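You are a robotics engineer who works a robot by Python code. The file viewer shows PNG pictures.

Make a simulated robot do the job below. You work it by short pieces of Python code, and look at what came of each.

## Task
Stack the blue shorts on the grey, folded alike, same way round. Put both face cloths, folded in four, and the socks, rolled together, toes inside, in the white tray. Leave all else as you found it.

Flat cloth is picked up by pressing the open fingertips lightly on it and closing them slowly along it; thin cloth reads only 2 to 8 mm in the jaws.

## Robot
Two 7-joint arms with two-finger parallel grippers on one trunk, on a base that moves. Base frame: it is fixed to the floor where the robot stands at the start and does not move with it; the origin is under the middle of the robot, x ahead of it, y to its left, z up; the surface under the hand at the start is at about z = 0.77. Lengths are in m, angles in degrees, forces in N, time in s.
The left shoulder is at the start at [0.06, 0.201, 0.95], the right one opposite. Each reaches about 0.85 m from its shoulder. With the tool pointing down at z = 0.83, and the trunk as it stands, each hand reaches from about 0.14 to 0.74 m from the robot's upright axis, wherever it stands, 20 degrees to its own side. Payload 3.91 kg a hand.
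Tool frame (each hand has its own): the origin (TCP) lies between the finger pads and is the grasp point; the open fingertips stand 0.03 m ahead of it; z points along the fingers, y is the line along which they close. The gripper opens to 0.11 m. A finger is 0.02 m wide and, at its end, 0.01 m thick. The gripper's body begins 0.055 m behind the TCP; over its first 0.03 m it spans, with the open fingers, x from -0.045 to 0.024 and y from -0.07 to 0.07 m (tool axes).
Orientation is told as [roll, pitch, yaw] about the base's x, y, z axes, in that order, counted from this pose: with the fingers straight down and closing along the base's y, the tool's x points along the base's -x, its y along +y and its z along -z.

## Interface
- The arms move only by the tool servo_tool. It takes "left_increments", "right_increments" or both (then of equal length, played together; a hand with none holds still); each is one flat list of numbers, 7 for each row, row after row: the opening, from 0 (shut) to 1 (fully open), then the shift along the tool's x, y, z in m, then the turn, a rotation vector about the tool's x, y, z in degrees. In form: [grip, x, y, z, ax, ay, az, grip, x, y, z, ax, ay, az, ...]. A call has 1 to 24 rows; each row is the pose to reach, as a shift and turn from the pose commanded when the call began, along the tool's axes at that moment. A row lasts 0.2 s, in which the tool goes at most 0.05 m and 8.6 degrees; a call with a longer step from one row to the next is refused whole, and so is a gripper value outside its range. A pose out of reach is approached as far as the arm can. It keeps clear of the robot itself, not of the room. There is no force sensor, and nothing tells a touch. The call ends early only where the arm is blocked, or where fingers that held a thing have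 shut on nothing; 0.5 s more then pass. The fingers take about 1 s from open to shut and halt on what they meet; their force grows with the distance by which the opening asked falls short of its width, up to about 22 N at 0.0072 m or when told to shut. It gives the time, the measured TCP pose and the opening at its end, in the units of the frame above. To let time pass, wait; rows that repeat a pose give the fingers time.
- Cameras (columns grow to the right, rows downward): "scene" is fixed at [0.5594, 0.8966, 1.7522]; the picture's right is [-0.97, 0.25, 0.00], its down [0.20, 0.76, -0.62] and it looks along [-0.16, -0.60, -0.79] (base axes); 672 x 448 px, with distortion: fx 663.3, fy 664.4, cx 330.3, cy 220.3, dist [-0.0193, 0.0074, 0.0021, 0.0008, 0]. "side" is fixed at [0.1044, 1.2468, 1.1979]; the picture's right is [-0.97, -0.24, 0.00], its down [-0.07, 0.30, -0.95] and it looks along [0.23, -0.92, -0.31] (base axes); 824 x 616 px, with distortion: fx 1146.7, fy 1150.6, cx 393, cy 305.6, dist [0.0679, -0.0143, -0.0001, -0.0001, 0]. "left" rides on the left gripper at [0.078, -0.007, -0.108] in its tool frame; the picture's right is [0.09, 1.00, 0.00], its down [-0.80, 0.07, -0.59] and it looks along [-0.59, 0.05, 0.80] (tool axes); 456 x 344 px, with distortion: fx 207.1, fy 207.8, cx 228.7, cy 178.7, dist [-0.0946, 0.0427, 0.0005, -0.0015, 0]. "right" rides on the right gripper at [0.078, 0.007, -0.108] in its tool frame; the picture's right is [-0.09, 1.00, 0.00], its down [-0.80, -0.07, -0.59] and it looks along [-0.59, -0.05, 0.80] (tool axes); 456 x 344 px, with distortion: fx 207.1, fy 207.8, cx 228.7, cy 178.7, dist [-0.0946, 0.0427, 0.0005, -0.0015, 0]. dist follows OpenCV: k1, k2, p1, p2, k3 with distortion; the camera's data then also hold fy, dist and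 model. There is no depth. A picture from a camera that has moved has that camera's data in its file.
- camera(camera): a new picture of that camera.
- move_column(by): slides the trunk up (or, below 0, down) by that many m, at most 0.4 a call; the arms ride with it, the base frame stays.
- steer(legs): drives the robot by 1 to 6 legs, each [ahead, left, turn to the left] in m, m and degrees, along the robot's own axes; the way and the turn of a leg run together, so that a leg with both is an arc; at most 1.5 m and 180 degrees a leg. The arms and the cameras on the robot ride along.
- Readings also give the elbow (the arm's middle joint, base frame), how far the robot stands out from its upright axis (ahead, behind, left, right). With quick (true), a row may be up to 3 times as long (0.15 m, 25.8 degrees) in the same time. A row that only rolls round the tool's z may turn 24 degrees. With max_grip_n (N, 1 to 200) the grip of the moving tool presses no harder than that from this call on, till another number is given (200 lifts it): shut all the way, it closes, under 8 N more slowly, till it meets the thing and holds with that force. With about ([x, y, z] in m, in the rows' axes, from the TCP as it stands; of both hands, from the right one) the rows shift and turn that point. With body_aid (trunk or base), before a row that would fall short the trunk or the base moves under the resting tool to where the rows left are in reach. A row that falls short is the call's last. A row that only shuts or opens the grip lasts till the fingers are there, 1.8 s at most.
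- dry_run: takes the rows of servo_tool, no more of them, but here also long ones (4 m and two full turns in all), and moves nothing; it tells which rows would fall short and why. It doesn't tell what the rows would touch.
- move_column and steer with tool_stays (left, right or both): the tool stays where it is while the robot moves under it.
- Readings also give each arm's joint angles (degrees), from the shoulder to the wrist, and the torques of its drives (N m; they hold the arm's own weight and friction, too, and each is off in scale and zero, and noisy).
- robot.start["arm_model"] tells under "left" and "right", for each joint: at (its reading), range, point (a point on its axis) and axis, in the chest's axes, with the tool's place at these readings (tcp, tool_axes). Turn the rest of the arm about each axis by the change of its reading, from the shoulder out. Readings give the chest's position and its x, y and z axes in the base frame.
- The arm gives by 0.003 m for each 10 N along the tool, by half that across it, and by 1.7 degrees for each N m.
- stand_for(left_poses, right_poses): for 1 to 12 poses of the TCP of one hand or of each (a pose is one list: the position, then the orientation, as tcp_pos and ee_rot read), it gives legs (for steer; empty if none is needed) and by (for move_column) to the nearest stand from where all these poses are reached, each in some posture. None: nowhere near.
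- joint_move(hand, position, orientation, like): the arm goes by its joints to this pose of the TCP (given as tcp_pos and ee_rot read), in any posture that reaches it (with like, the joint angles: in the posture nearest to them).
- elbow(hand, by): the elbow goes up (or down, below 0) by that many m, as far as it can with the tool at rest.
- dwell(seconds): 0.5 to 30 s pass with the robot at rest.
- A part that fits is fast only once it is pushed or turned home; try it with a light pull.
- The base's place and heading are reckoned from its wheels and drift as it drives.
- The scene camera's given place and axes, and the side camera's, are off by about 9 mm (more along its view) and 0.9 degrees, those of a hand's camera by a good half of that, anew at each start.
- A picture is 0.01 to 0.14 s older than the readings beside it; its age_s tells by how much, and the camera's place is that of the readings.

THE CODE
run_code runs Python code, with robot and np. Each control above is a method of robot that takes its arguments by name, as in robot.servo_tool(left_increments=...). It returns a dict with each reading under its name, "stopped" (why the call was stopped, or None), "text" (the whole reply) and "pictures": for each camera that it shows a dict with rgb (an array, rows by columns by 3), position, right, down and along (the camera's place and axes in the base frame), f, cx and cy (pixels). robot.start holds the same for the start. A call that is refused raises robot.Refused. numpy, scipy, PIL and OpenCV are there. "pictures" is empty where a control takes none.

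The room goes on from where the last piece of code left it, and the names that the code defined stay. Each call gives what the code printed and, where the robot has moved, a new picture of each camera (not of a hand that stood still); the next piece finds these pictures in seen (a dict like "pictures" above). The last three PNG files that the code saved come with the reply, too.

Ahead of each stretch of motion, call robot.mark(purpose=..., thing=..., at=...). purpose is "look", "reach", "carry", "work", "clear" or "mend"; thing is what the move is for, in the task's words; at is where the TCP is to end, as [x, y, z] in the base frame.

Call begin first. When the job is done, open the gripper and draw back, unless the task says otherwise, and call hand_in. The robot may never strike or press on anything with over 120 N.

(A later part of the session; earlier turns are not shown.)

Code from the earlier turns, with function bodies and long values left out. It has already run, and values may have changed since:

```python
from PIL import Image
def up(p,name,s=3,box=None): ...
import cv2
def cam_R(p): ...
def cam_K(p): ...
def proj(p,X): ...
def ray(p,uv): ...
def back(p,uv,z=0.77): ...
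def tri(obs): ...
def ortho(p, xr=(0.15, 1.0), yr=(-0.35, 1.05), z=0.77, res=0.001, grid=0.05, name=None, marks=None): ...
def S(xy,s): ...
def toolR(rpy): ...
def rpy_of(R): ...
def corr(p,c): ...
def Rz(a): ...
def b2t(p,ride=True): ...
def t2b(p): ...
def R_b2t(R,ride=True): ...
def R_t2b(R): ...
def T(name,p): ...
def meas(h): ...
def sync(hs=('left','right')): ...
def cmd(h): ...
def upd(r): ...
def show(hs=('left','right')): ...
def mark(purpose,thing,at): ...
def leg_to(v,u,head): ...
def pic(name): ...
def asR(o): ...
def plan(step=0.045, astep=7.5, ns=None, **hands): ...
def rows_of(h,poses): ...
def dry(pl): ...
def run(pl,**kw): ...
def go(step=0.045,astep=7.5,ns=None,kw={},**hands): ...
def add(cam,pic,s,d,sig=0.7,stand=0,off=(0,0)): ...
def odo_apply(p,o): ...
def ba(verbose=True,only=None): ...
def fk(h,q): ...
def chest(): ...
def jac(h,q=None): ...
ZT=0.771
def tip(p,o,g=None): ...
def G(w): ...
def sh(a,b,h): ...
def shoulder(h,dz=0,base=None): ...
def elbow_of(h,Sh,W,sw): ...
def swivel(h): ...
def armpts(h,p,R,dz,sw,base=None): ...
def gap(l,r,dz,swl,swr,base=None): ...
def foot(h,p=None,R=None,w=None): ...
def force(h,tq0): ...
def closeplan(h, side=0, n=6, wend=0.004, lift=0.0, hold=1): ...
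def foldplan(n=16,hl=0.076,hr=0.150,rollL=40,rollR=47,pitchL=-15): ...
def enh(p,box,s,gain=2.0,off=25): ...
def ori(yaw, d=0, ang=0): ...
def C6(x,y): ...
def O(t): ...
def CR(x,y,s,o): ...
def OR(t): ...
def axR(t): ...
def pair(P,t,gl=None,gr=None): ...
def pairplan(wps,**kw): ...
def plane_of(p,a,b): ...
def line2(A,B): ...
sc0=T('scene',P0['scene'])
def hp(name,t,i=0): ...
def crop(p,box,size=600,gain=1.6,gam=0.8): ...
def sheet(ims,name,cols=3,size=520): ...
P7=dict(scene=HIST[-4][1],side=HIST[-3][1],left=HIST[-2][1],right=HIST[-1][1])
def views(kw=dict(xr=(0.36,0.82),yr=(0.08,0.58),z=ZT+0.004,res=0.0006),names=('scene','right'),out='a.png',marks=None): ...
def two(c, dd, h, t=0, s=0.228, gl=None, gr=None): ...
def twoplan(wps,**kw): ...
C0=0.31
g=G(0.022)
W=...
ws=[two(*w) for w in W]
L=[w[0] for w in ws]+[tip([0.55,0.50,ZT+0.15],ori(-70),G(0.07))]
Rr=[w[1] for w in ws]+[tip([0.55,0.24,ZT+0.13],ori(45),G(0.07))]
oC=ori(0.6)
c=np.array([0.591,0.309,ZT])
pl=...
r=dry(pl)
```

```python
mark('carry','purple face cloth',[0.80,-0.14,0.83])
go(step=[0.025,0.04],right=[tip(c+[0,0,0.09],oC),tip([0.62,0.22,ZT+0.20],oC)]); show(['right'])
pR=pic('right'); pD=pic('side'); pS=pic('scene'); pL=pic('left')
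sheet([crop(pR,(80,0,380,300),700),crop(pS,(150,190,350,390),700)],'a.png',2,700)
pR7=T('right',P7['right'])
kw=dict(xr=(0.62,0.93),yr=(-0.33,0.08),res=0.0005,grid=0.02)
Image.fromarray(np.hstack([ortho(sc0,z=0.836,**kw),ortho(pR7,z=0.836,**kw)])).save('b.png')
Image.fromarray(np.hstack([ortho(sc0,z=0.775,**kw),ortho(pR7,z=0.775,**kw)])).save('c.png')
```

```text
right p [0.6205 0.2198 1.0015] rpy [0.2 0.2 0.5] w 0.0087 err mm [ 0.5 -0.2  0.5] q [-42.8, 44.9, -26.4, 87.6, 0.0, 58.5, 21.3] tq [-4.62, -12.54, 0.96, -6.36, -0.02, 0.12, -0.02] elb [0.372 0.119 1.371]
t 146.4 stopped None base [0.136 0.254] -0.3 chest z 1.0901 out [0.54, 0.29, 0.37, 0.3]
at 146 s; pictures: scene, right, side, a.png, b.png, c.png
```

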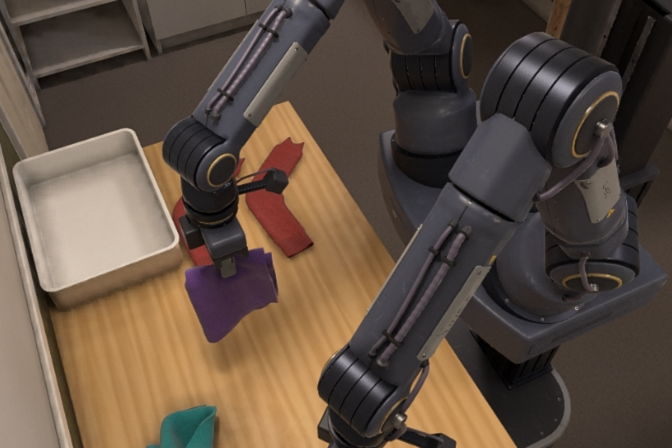

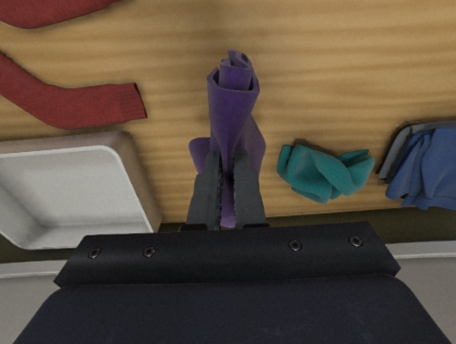

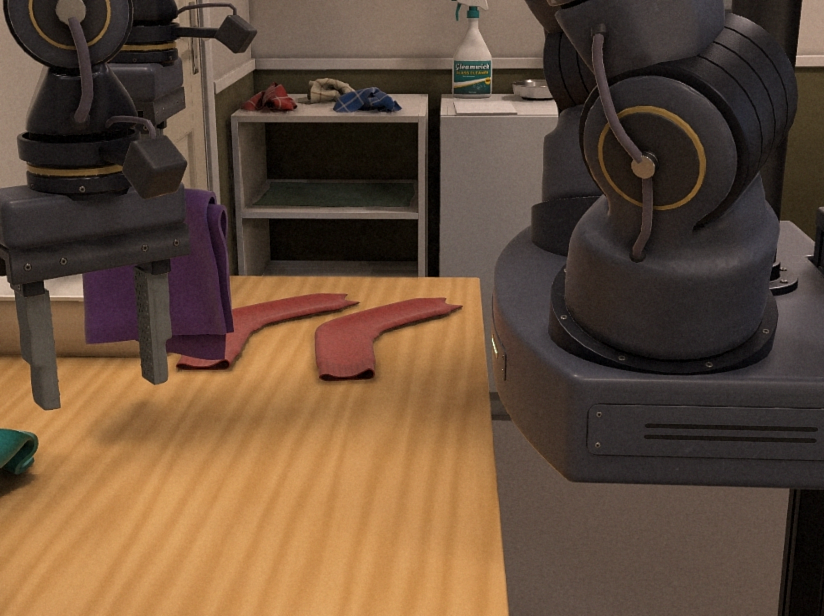

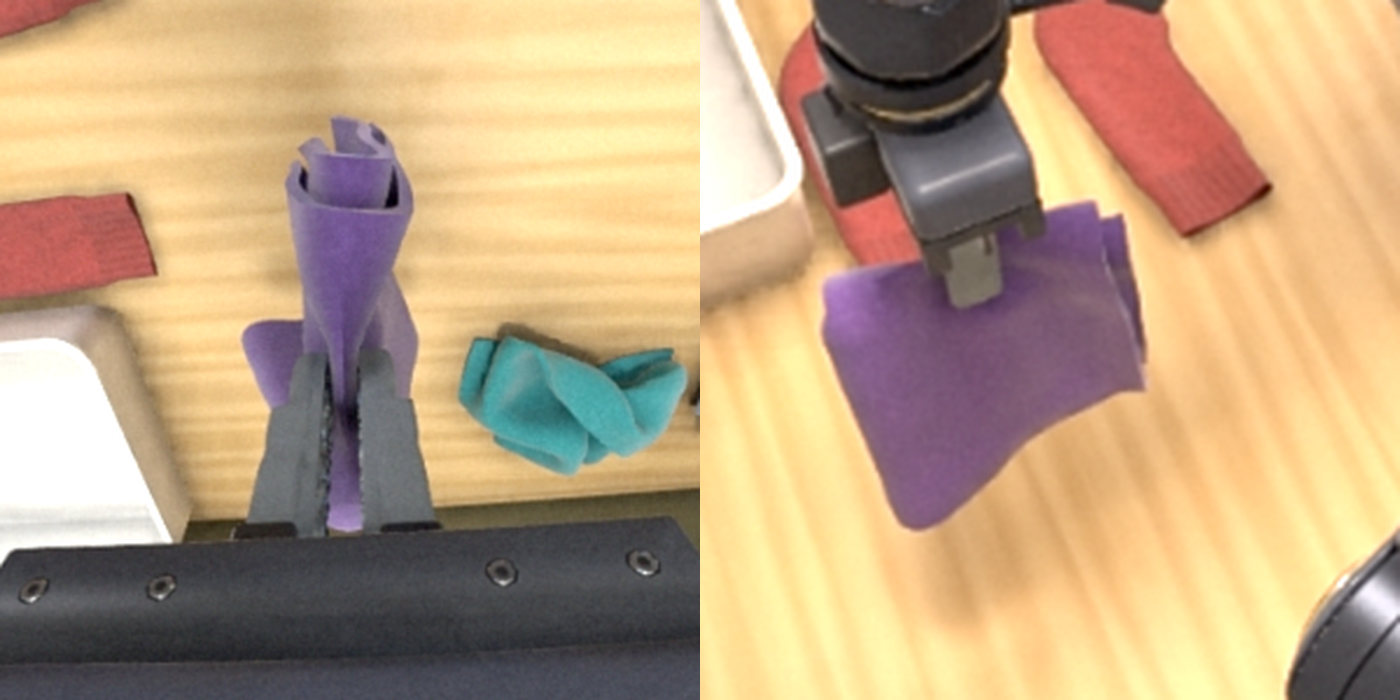

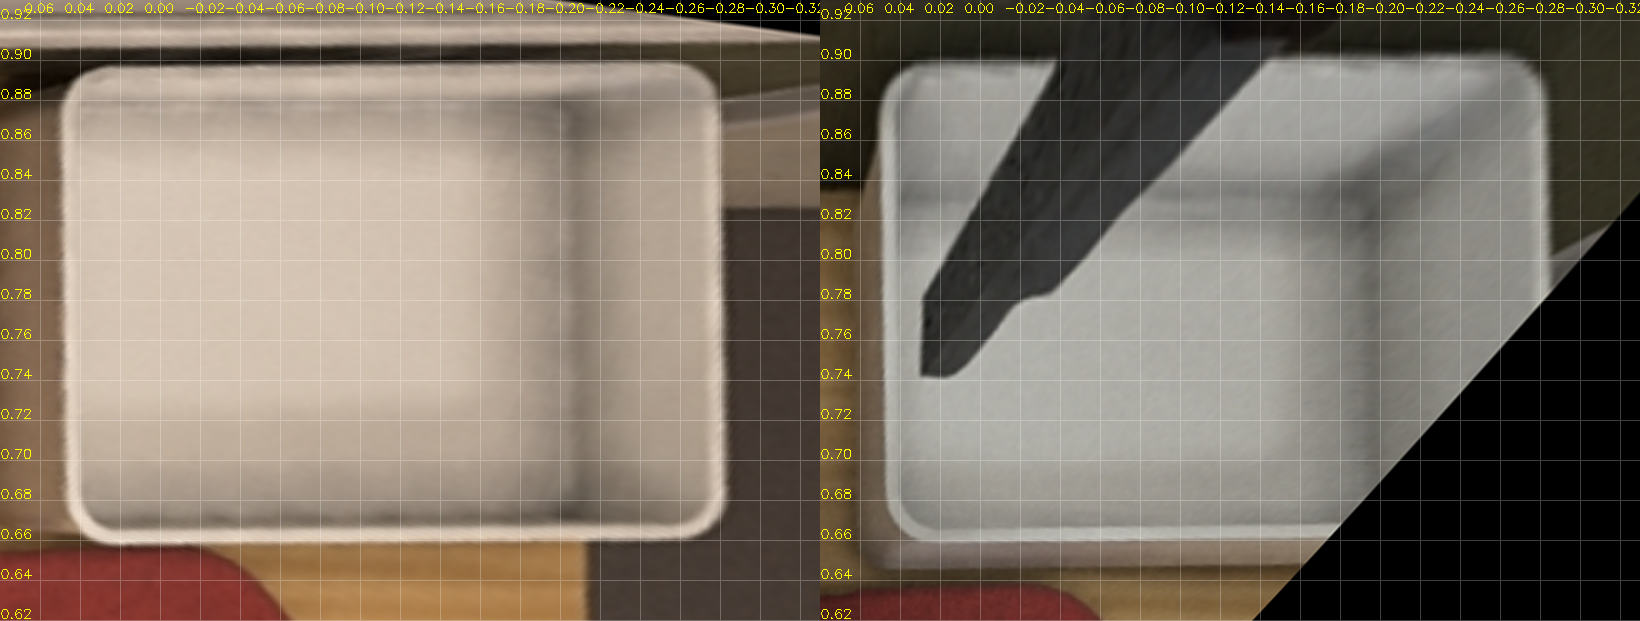

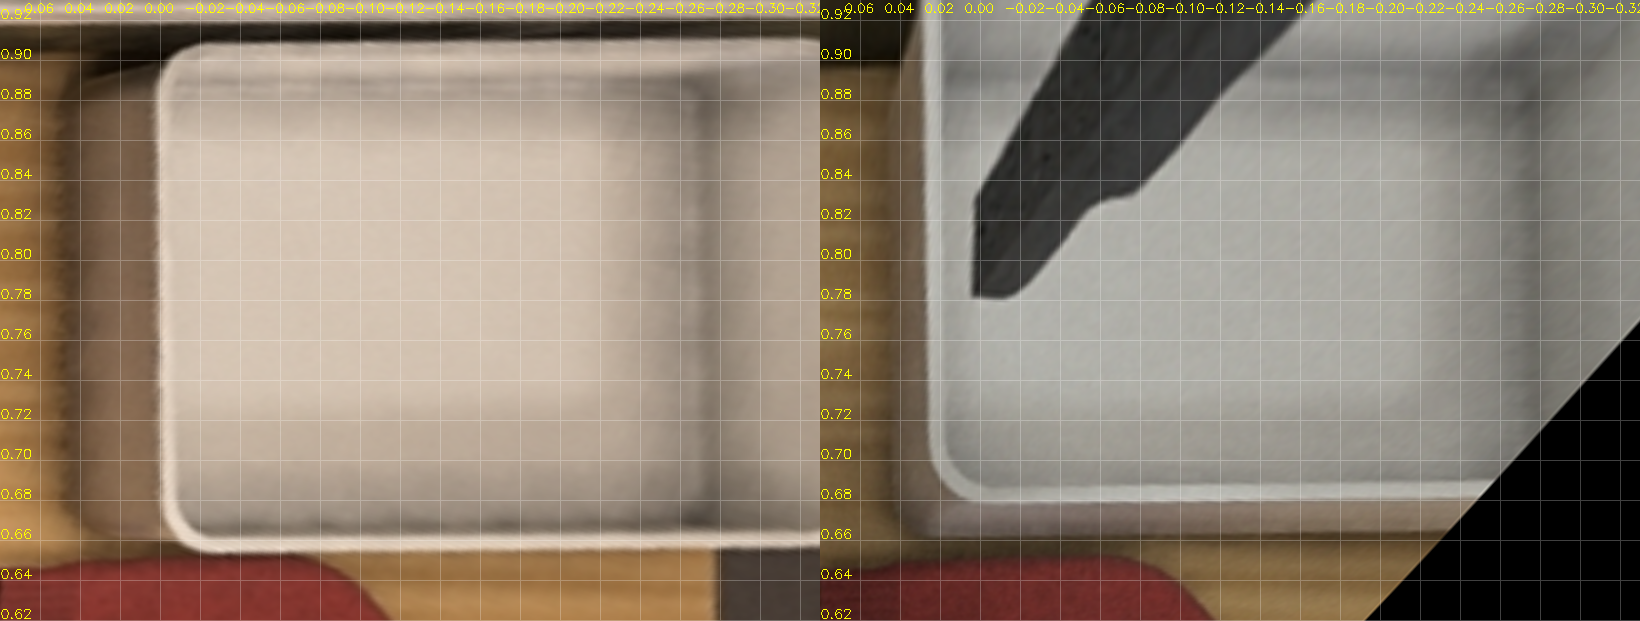

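```python
r=upd(robot.steer(legs=[leg_to(0.165,0.12,0)])); print(r['stopped']); sync(); show()
VC=0.811
def OT(t,sgn=1): return ori(0.6,90.6*sgn if sgn>0 else -89.4,t)
SW=[tip([0.74,0.115,0.955],OT(0)),tip([VC,0.115,0.915],OT(0)),tip([VC,0.025,0.905],OT(2)),tip([VC,-0.005,0.873],OT(11)),tip([VC,-0.03,0.836],OT(22)),tip([VC,-0.055,0.81],OT(33)),tip([VC,-0.08,0.80],OT(40))]
st_=[0.04,0.035,0.025,0.02,0.016,0.014,0.012]
r=dry(plan(step=st_,astep=7,right=SW))
if 'every row' in r['text']:
    go(step=st_[:4],astep=7,right=SW[:4]); show(['right'])
    pR=pic('right'); pS=pic('scene'); pD=pic('side'); sheet([crop(pR,(80,0,380,300),600,1.2),crop(pS,(0,150,200,350),600,1.2),crop(pD,(0,150,240,390),600,1.2)],'a.png',3,600)
```

```text
None
left p [0.5958 0.4068 0.9601] rpy [ -0.1  -0.  -50.1] w 0.0599 err mm [0. 0. 0.] q [-29.8, 33.6, -51.6, 107.2, 9.2, 45.1, -71.4] tq [-4.12, -8.55, -0.33, -4.85, 0.04, 0.07, 0.25] elb [0.388 0.327 1.387]
right p [0.6476 0.0866 1.0019] rpy [0.2 0.2 0.6] w 0.0087 err mm [0. 0. 0.] q [-42.8, 45.0, -26.4, 87.5, 0.0, 58.6, 21.4] tq [-4.19, -12.88, 0.77, -5.67, 0.1, 0.15, 0.01] elb [ 0.399 -0.015  1.371]
t 150.3 stopped None base [0.162 0.122] -0.1 chest z 1.0902 out [0.54, 0.29, 0.37, 0.3]
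DRY n=23: every row is in reach
right p [ 0.8113 -0.0103  0.9031] rpy [10.9  0.1  0.7] w 0.0086 err mm [0.2 0.4 0.7] q [-10.8, 66.3, -16.7, 51.0, 6.9, 64.5, -0.1] tq [-7.12, -18.1, 1.15, -6.36, 0.17, 0.23, 0.04] elb [ 0.528 -0.078  1.238]
t 153.3 stopped None base [0.162 0.122] -0.1 chest z 1.0902 out [0.69, 0.29, 0.37, 0.29]
at 153 s; pictures: scene, right, left, side, a.png
```

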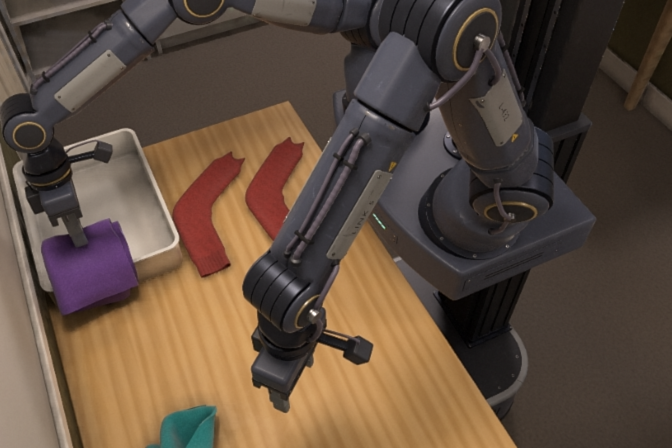

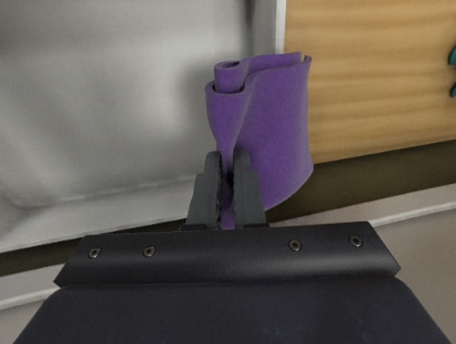

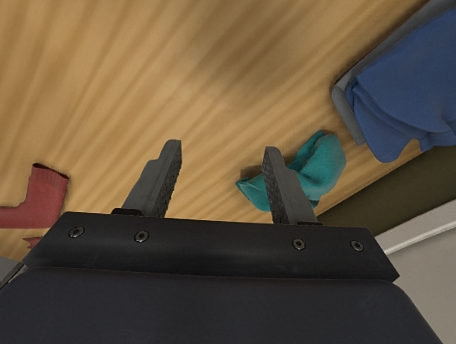

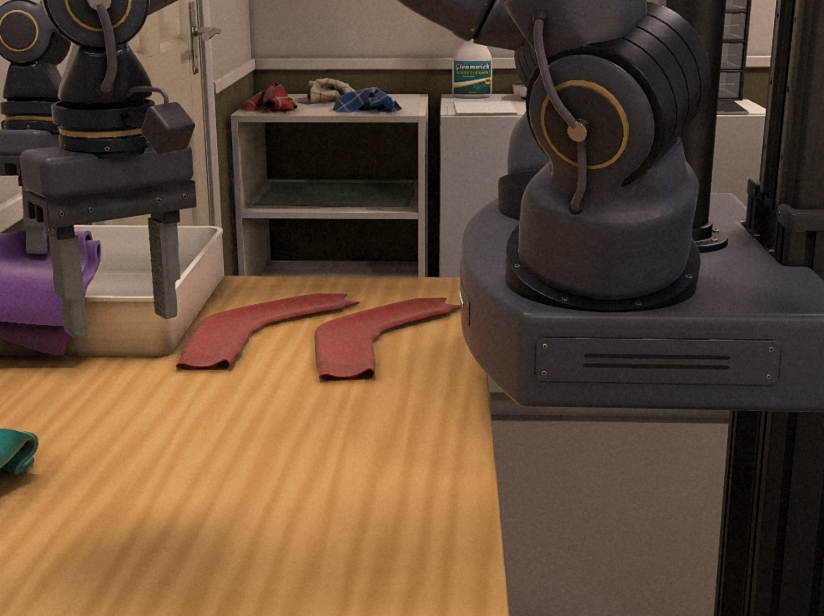

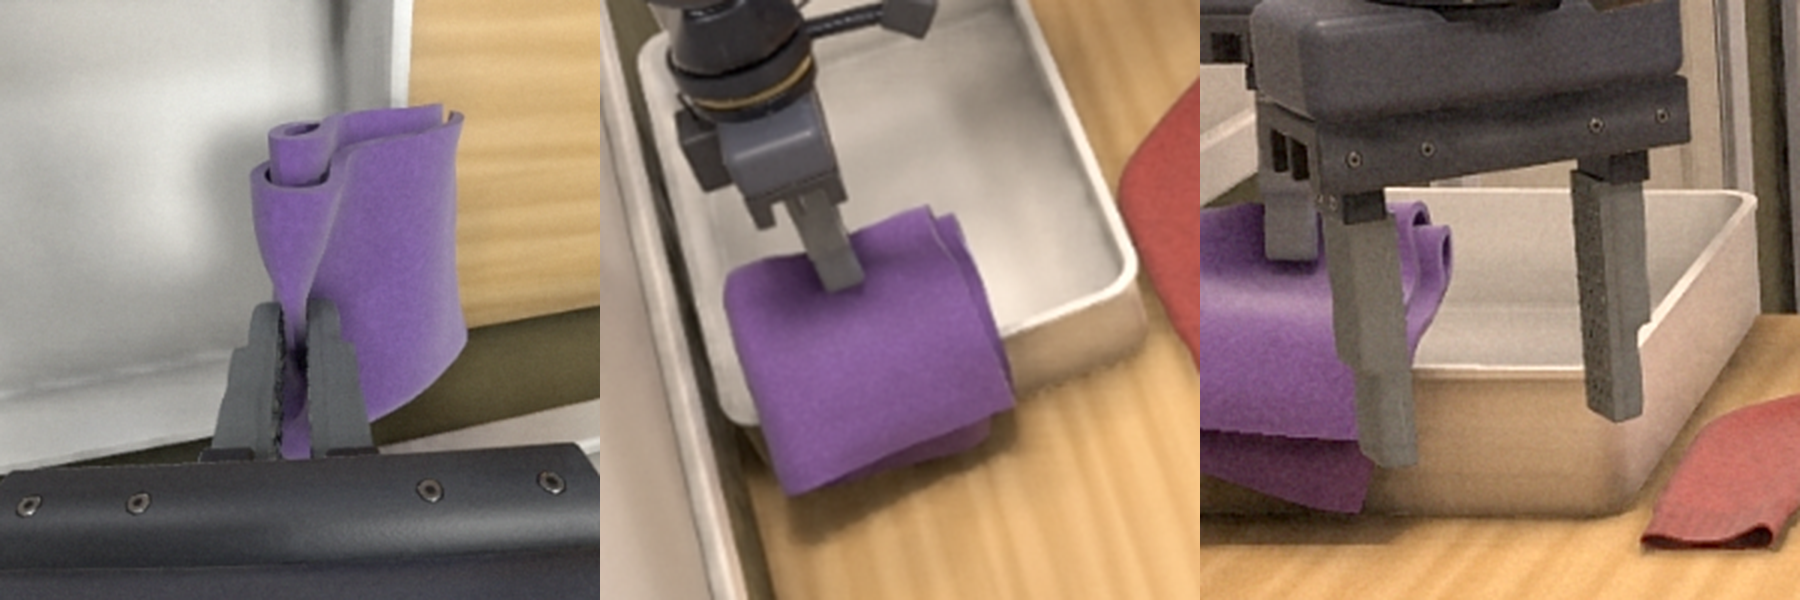

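```python
go(step=st_[4:],astep=7,right=SW[4:]); show(['right'])
pR=pic('right'); pS=pic('scene'); pD=pic('side'); sheet([crop(pR,(80,0,380,300),700,1.2),crop(pS,(0,150,200,350),700,1.2)],'a.png',2,700)
```

```text
right p [ 0.8115 -0.0984  0.8231] rpy [40.  -0.3  0.5] w 0.0082 err mm [0.3 0.9 0.1] q [16.2, 76.4, -0.3, 38.8, 20.4, 72.0, -24.8] tq [-6.86, -18.69, 2.54, -5.41, 0.65, 0.5, -0.01] elb [ 0.539 -0.199  1.134]
t 156.5 stopped None base [0.162 0.122] -0.1 chest z 1.0902 out [0.7, 0.29, 0.37, 0.41]
at 157 s; pictures: scene, right, side, a.png
```

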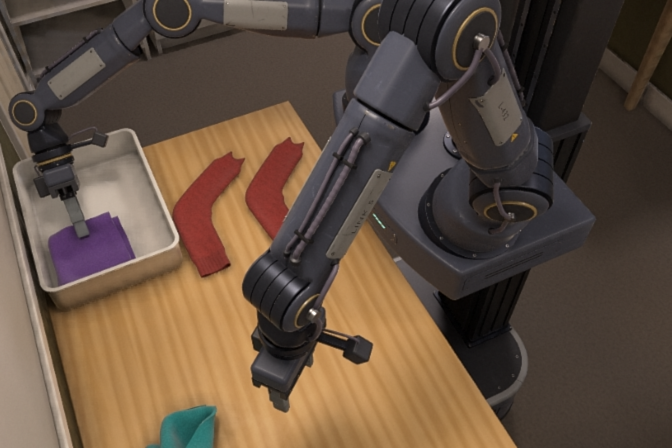

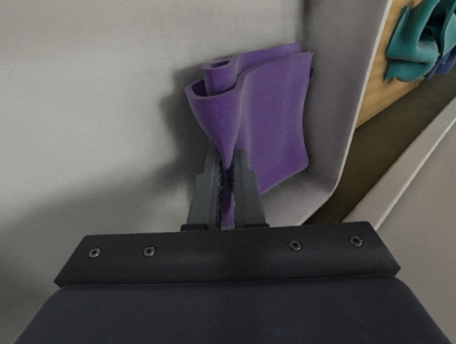

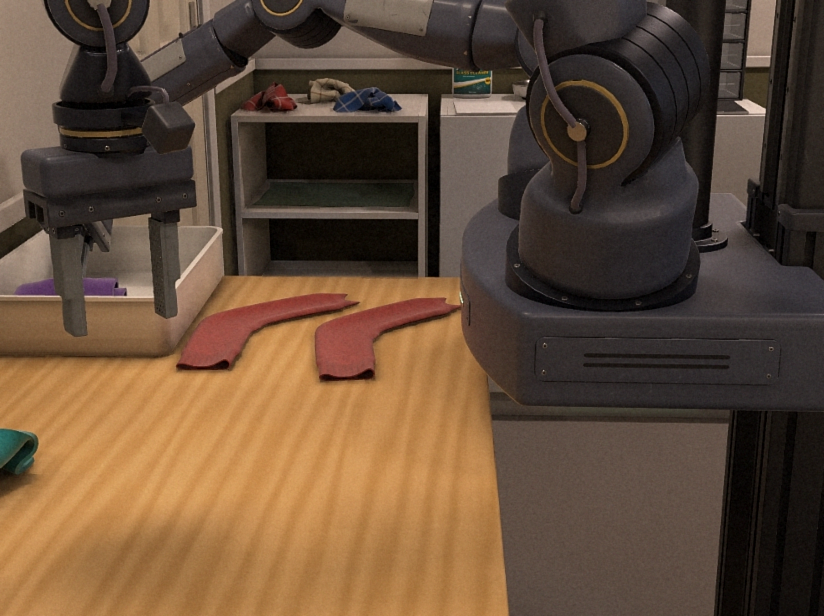

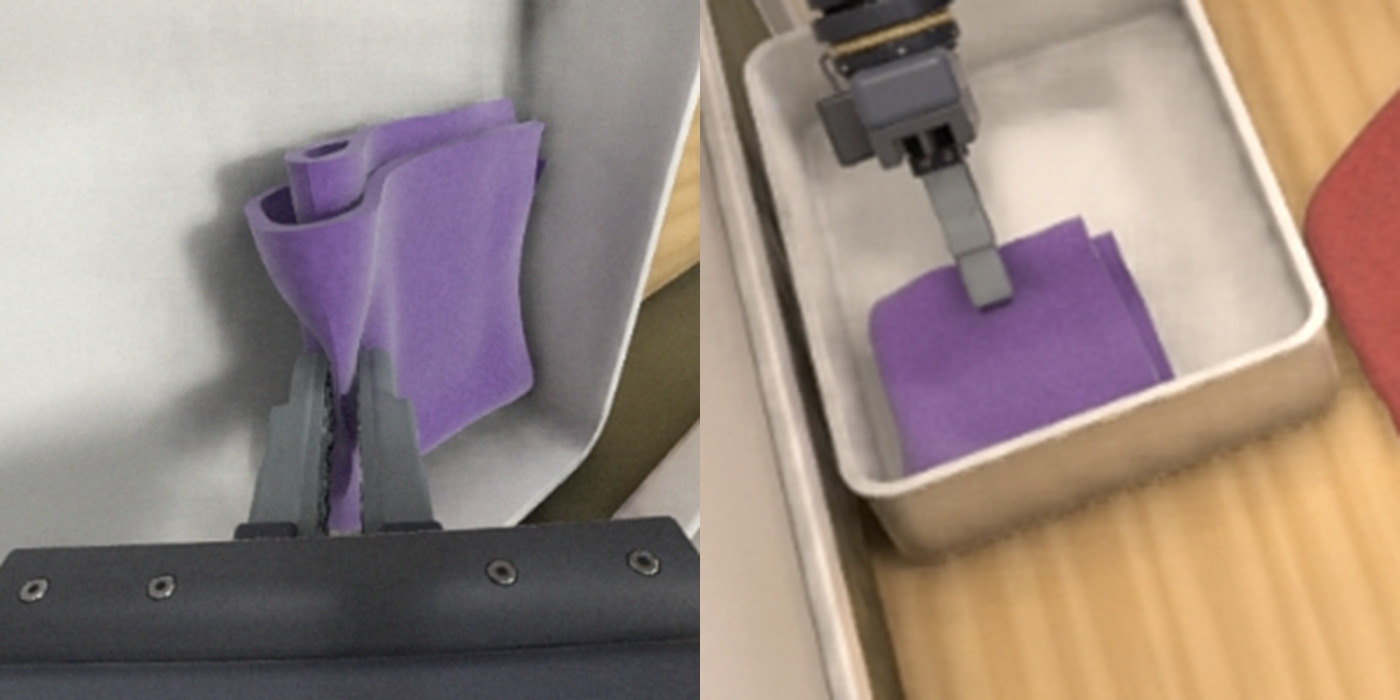

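```python
g=G(0.03)
Rr=[tip([VC,-0.084,0.80],OT(41),g),tip([VC,-0.125,0.812],OT(41),g),tip([VC-0.005,-0.14,0.87],OT(25),G(0.04)),tip([0.70,-0.04,0.96],ori(30),G(0.04))]
L=[tip([0.61,0.40,0.93],ori(-27),G(0.05)),tip([0.63,0.385,0.925],ori(-3)),tip([0.66,0.365,0.92],ori(21)),tip([0.73,0.315,ZT+0.085],ori(86),G(0.038))]
pl=plan(step=[.02,.016,.025,.04],ns=[3,3,3,0],astep=8.4,left=L,right=Rr); r=dry(pl)
if 'every row' in r['text']:
    mark('clear','purple face cloth',[0.70,-0.04,0.99]); run(pl); show()
    pL=pic('left'); pR=pic('right'); pS=pic('scene')
    up(pL,'a.png',3); sheet([crop(pR,(80,0,380,300),700,1.2),crop(pS,(0,150,200,350),700,1.2)],'b.png',2,700)
    ortho(pL,xr=(0.68,0.88),yr=(0.25,0.45),z=ZT+0.004,res=0.0003,grid=0.02,marks=foot('left'),name='c.png')
```

```text
DRY n=17: every row is in reach
left p [0.7296 0.3157 0.8872] rpy [ 0.   0.  86.1] w 0.0384 err mm [-0.4  0.7  1.2] q [-34.7, 73.7, -68.2, 79.1, 51.1, 61.2, 55.4] tq [-5.3, -15.31, -4.5, -4.43, 0.09, 0.17, 0.26] elb [0.492 0.176 1.244]
right p [ 0.7    -0.0392  0.9896] rpy [-0.1  0.  30. ] w 0.0402 err mm [ 0.   0.8 -0.4] q [-21.1, 41.9, -17.8, 83.1, -9.7, 59.2, -17.7] tq [-4.79, -12.74, 1.47, -5.37, 0.07, 0.1, -0.03] elb [ 0.435 -0.095  1.355]
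t 161.1 stopped None base [0.162 0.122] -0.1 chest z 1.091 out [0.62, 0.29, 0.3, 0.29]
at 161 s; pictures: scene, right, left, side, a.png, b.png, c.png
```

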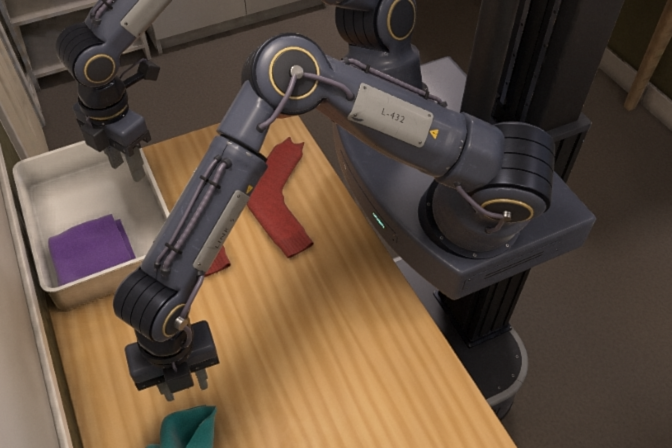

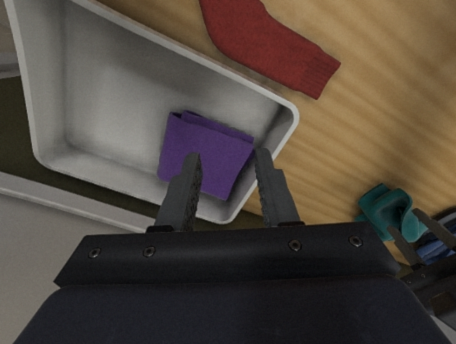

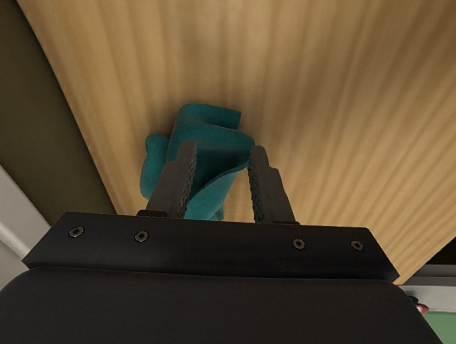

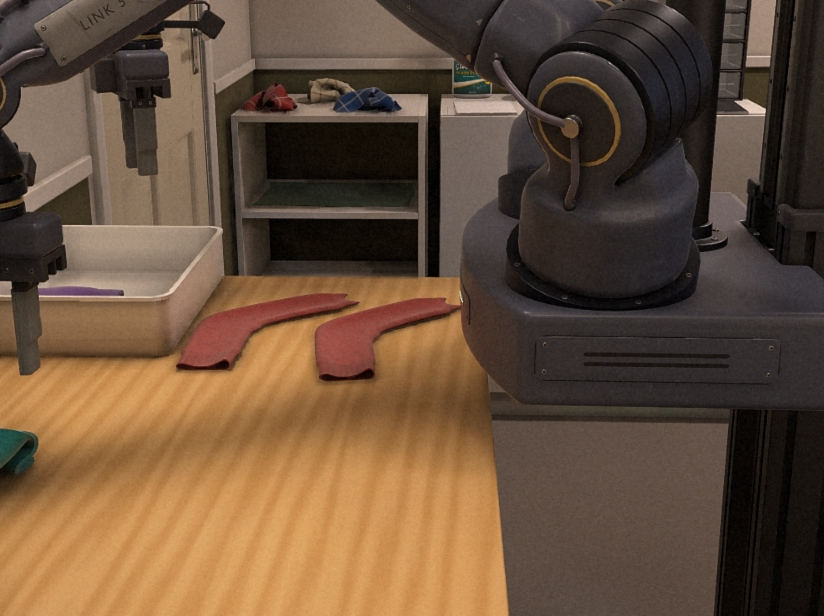

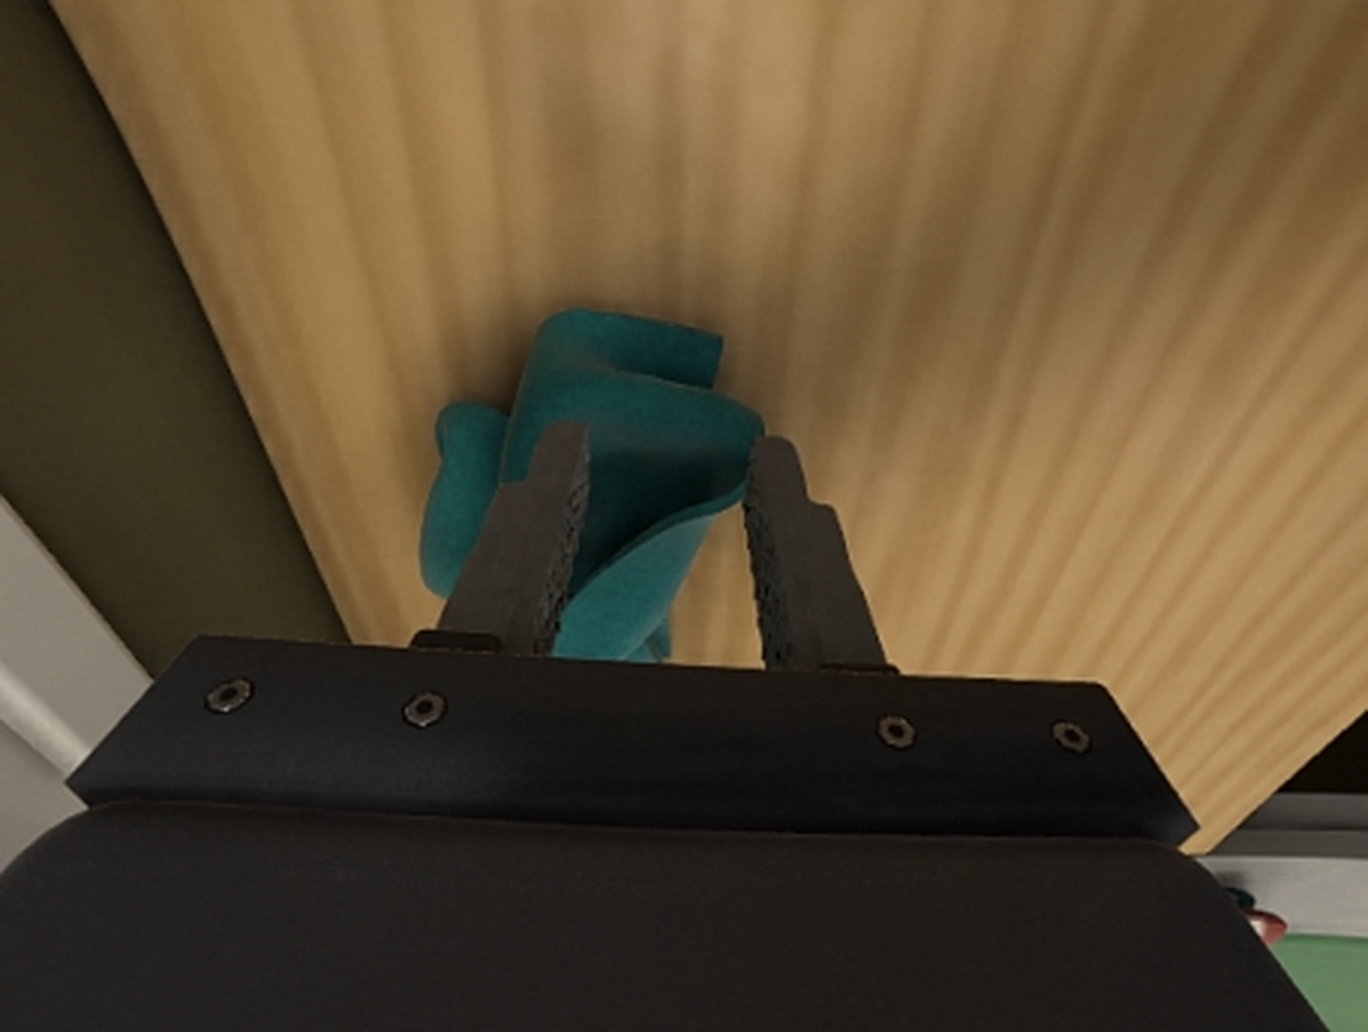

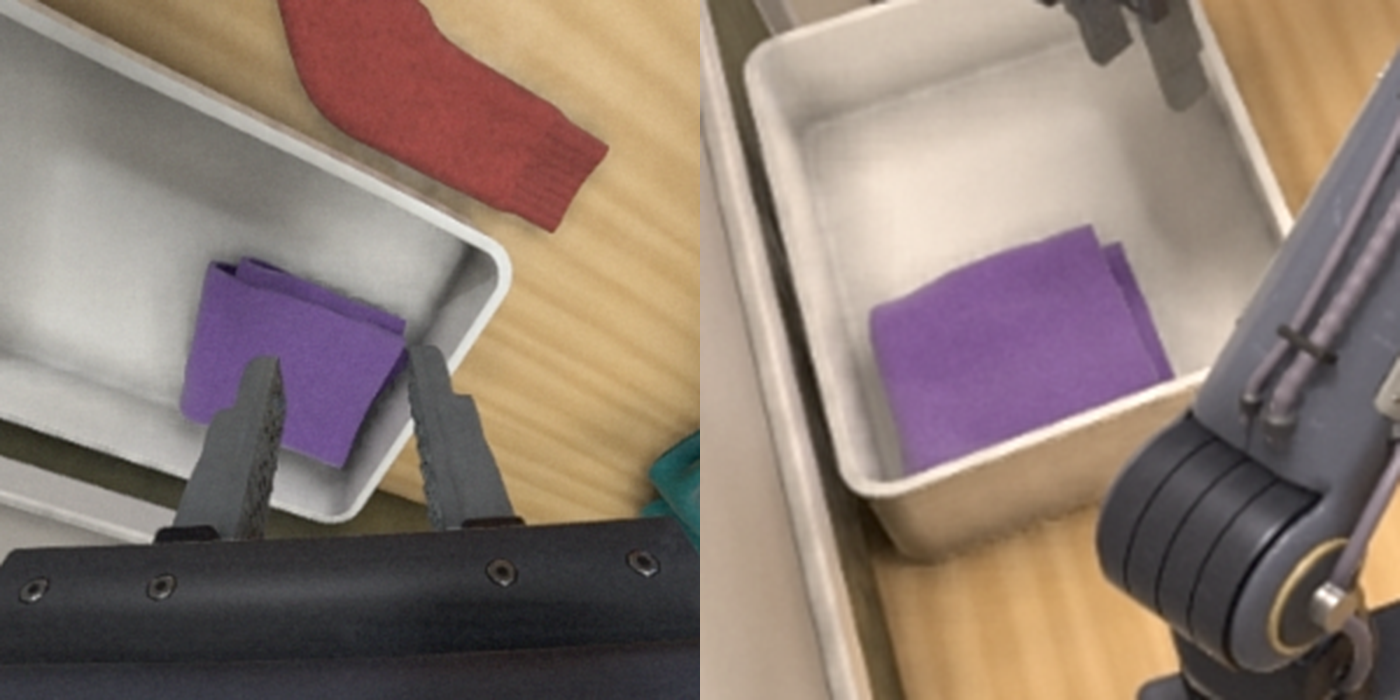

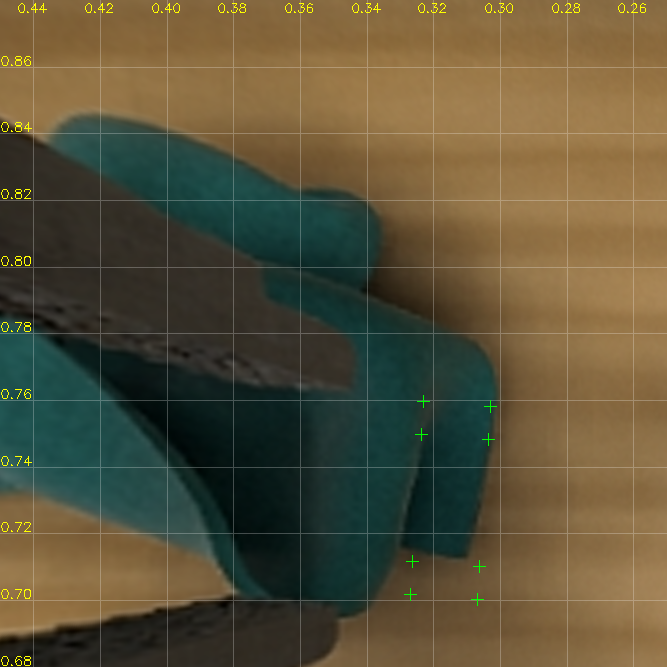

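```python
oA=ori(82); c=np.array([0.729,0.315,ZT])
pl=plan(step=[0.035,0.015,0.008,0.004],left=[tip(c+[-0.002,-0.016,0.035],oA),tip(c+[-0.002,-0.016,0.009],oA),tip(c+[0,0,0.007],oA),tip(c+[0,0,0.0012],oA)]); r=dry(pl)
if 'every row' in r['text']:
    mark('reach','teal face cloth',c+[0,0,0.031]); run(pl); show(['left'])
    enh(pic('left'),(120,70,340,230),5,2.2,0).save('a.png'); enh(pic('right'),(340,160,456,270),8,2.0,0).save('b.png')
```

```text
DRY n=9: every row is in reach
left p [0.7291 0.3159 0.8038] rpy [-0.2  0.1 82.1] w 0.0384 err mm [0.1 0.9 1.6] q [-29.3, 80.7, -62.0, 77.6, 55.4, 52.7, 49.3] tq [-5.11, -14.81, -3.74, -3.7, 0.18, -0.01, 0.18] elb [0.515 0.183 1.198]
t 163.2 stopped None base [0.162 0.122] -0.1 chest z 1.0908 out [0.62, 0.29, 0.3, 0.29]
at 163 s; pictures: scene, left, side, a.png, b.png
```

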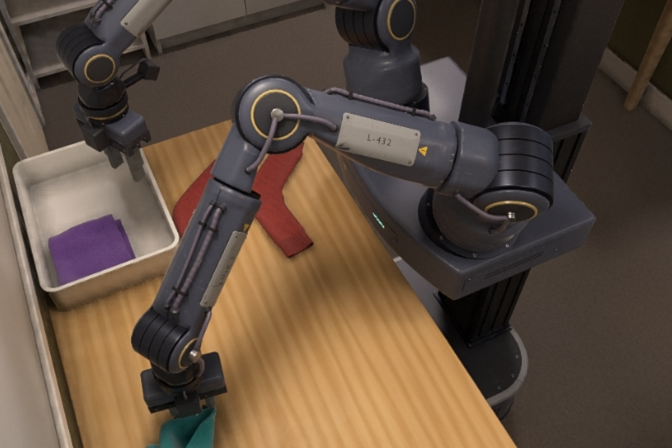

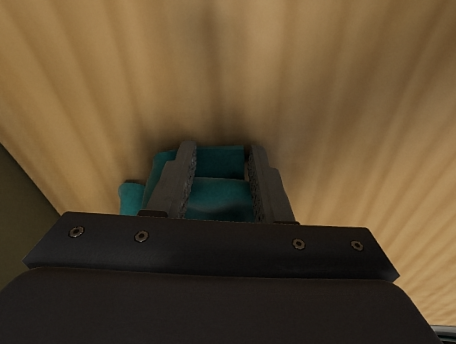

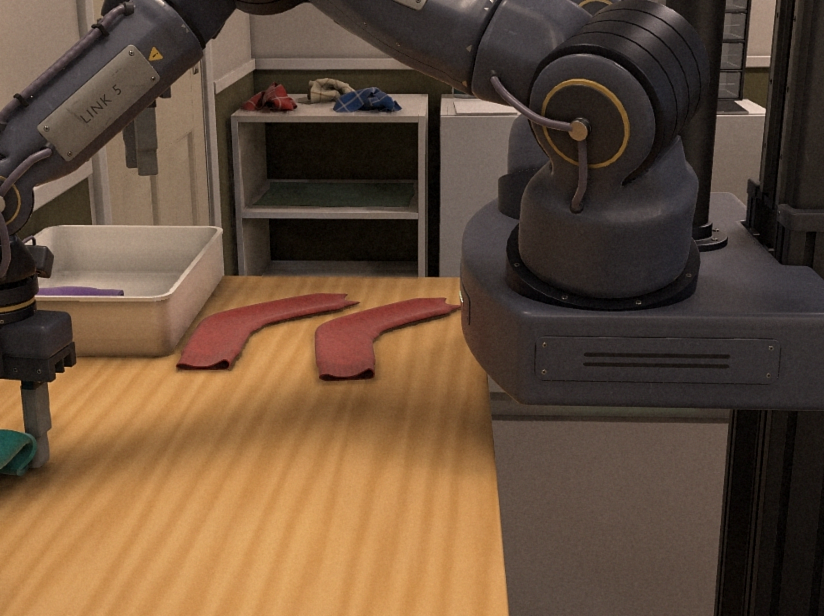

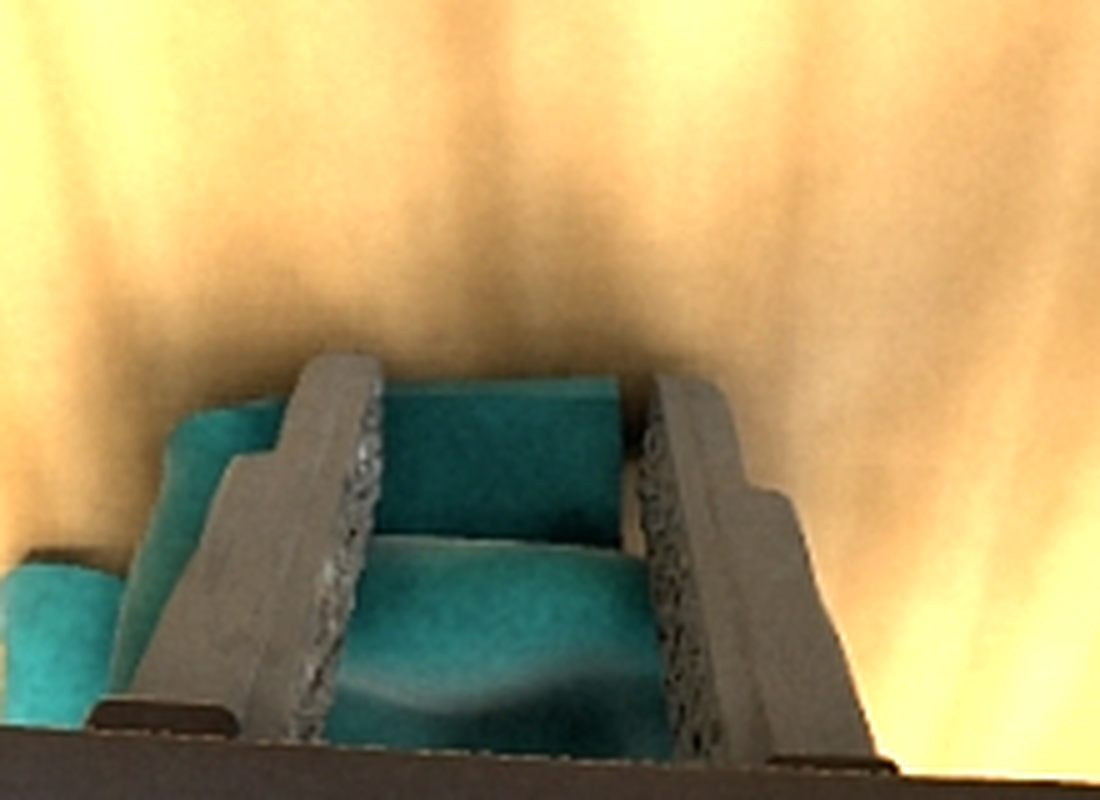

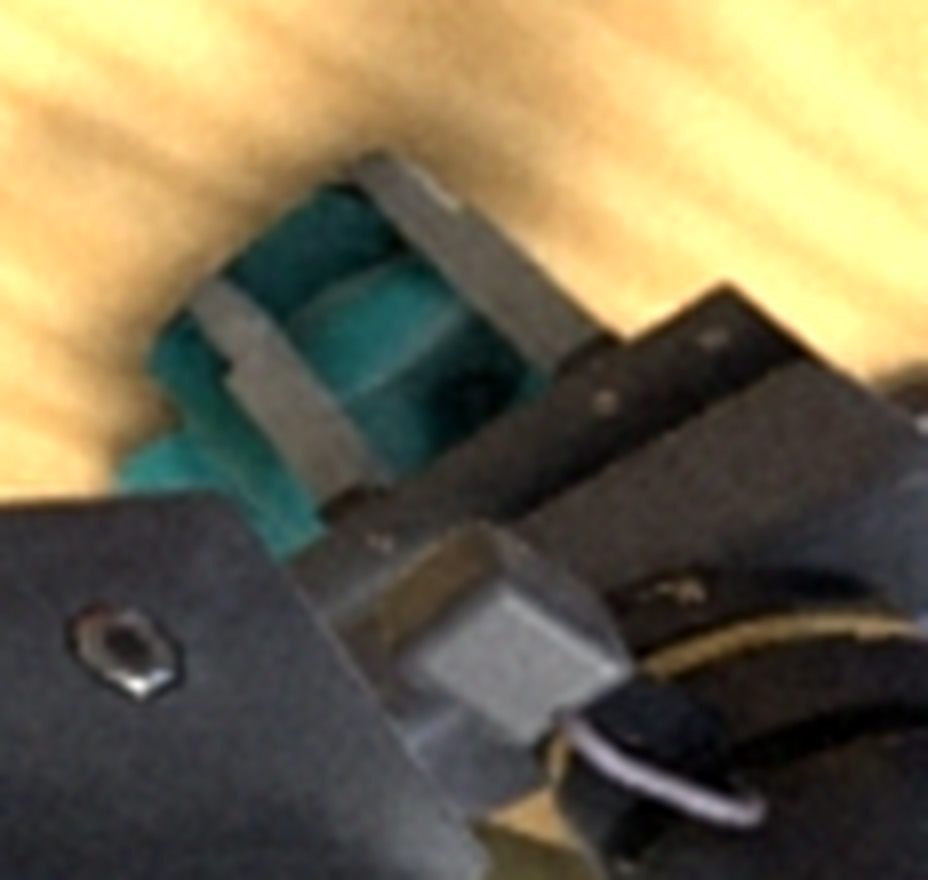

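```python
import inspect
show()
```

```text
left p [0.7291 0.3159 0.8038] rpy [-0.2  0.1 82.1] w 0.0384 err mm [0.1 0.9 1.6] q [-29.3, 80.7, -62.0, 77.6, 55.4, 52.7, 49.3] tq [-5.11, -14.81, -3.74, -3.7, 0.18, -0.01, 0.18] elb [0.515 0.183 1.198]
right p [ 0.6999 -0.0393  0.9896] rpy [-0.1  0.  30. ] w 0.0402 err mm [-0.1  0.7 -0.4] q [-21.1, 41.9, -17.8, 83.1, -9.7, 59.2, -17.7] tq [-4.86, -13.44, 1.49, -5.69, 0.05, 0.16, 0.0] elb [ 0.434 -0.095  1.355]
t 163.2 stopped None base [0.162 0.122] -0.1 chest z 1.0908 out [0.62, 0.29, 0.3, 0.29]
at 163 s; pictures: none, as the robot has not moved
```

```python
ps={n:pic(n) for n in ('scene','side','left','right')}
up(ps['scene'],'a.png',2)
Image.fromarray(np.hstack([cv2.resize(ps[n]['rgb'],None,fx=2,fy=2,interpolation=cv2.INTER_CUBIC) for n in ('left','right')])).save('b.png')
up(ps['side'],'c.png',1.5)
```

```text
at 163 s; pictures: a.png, b.png, c.png
```

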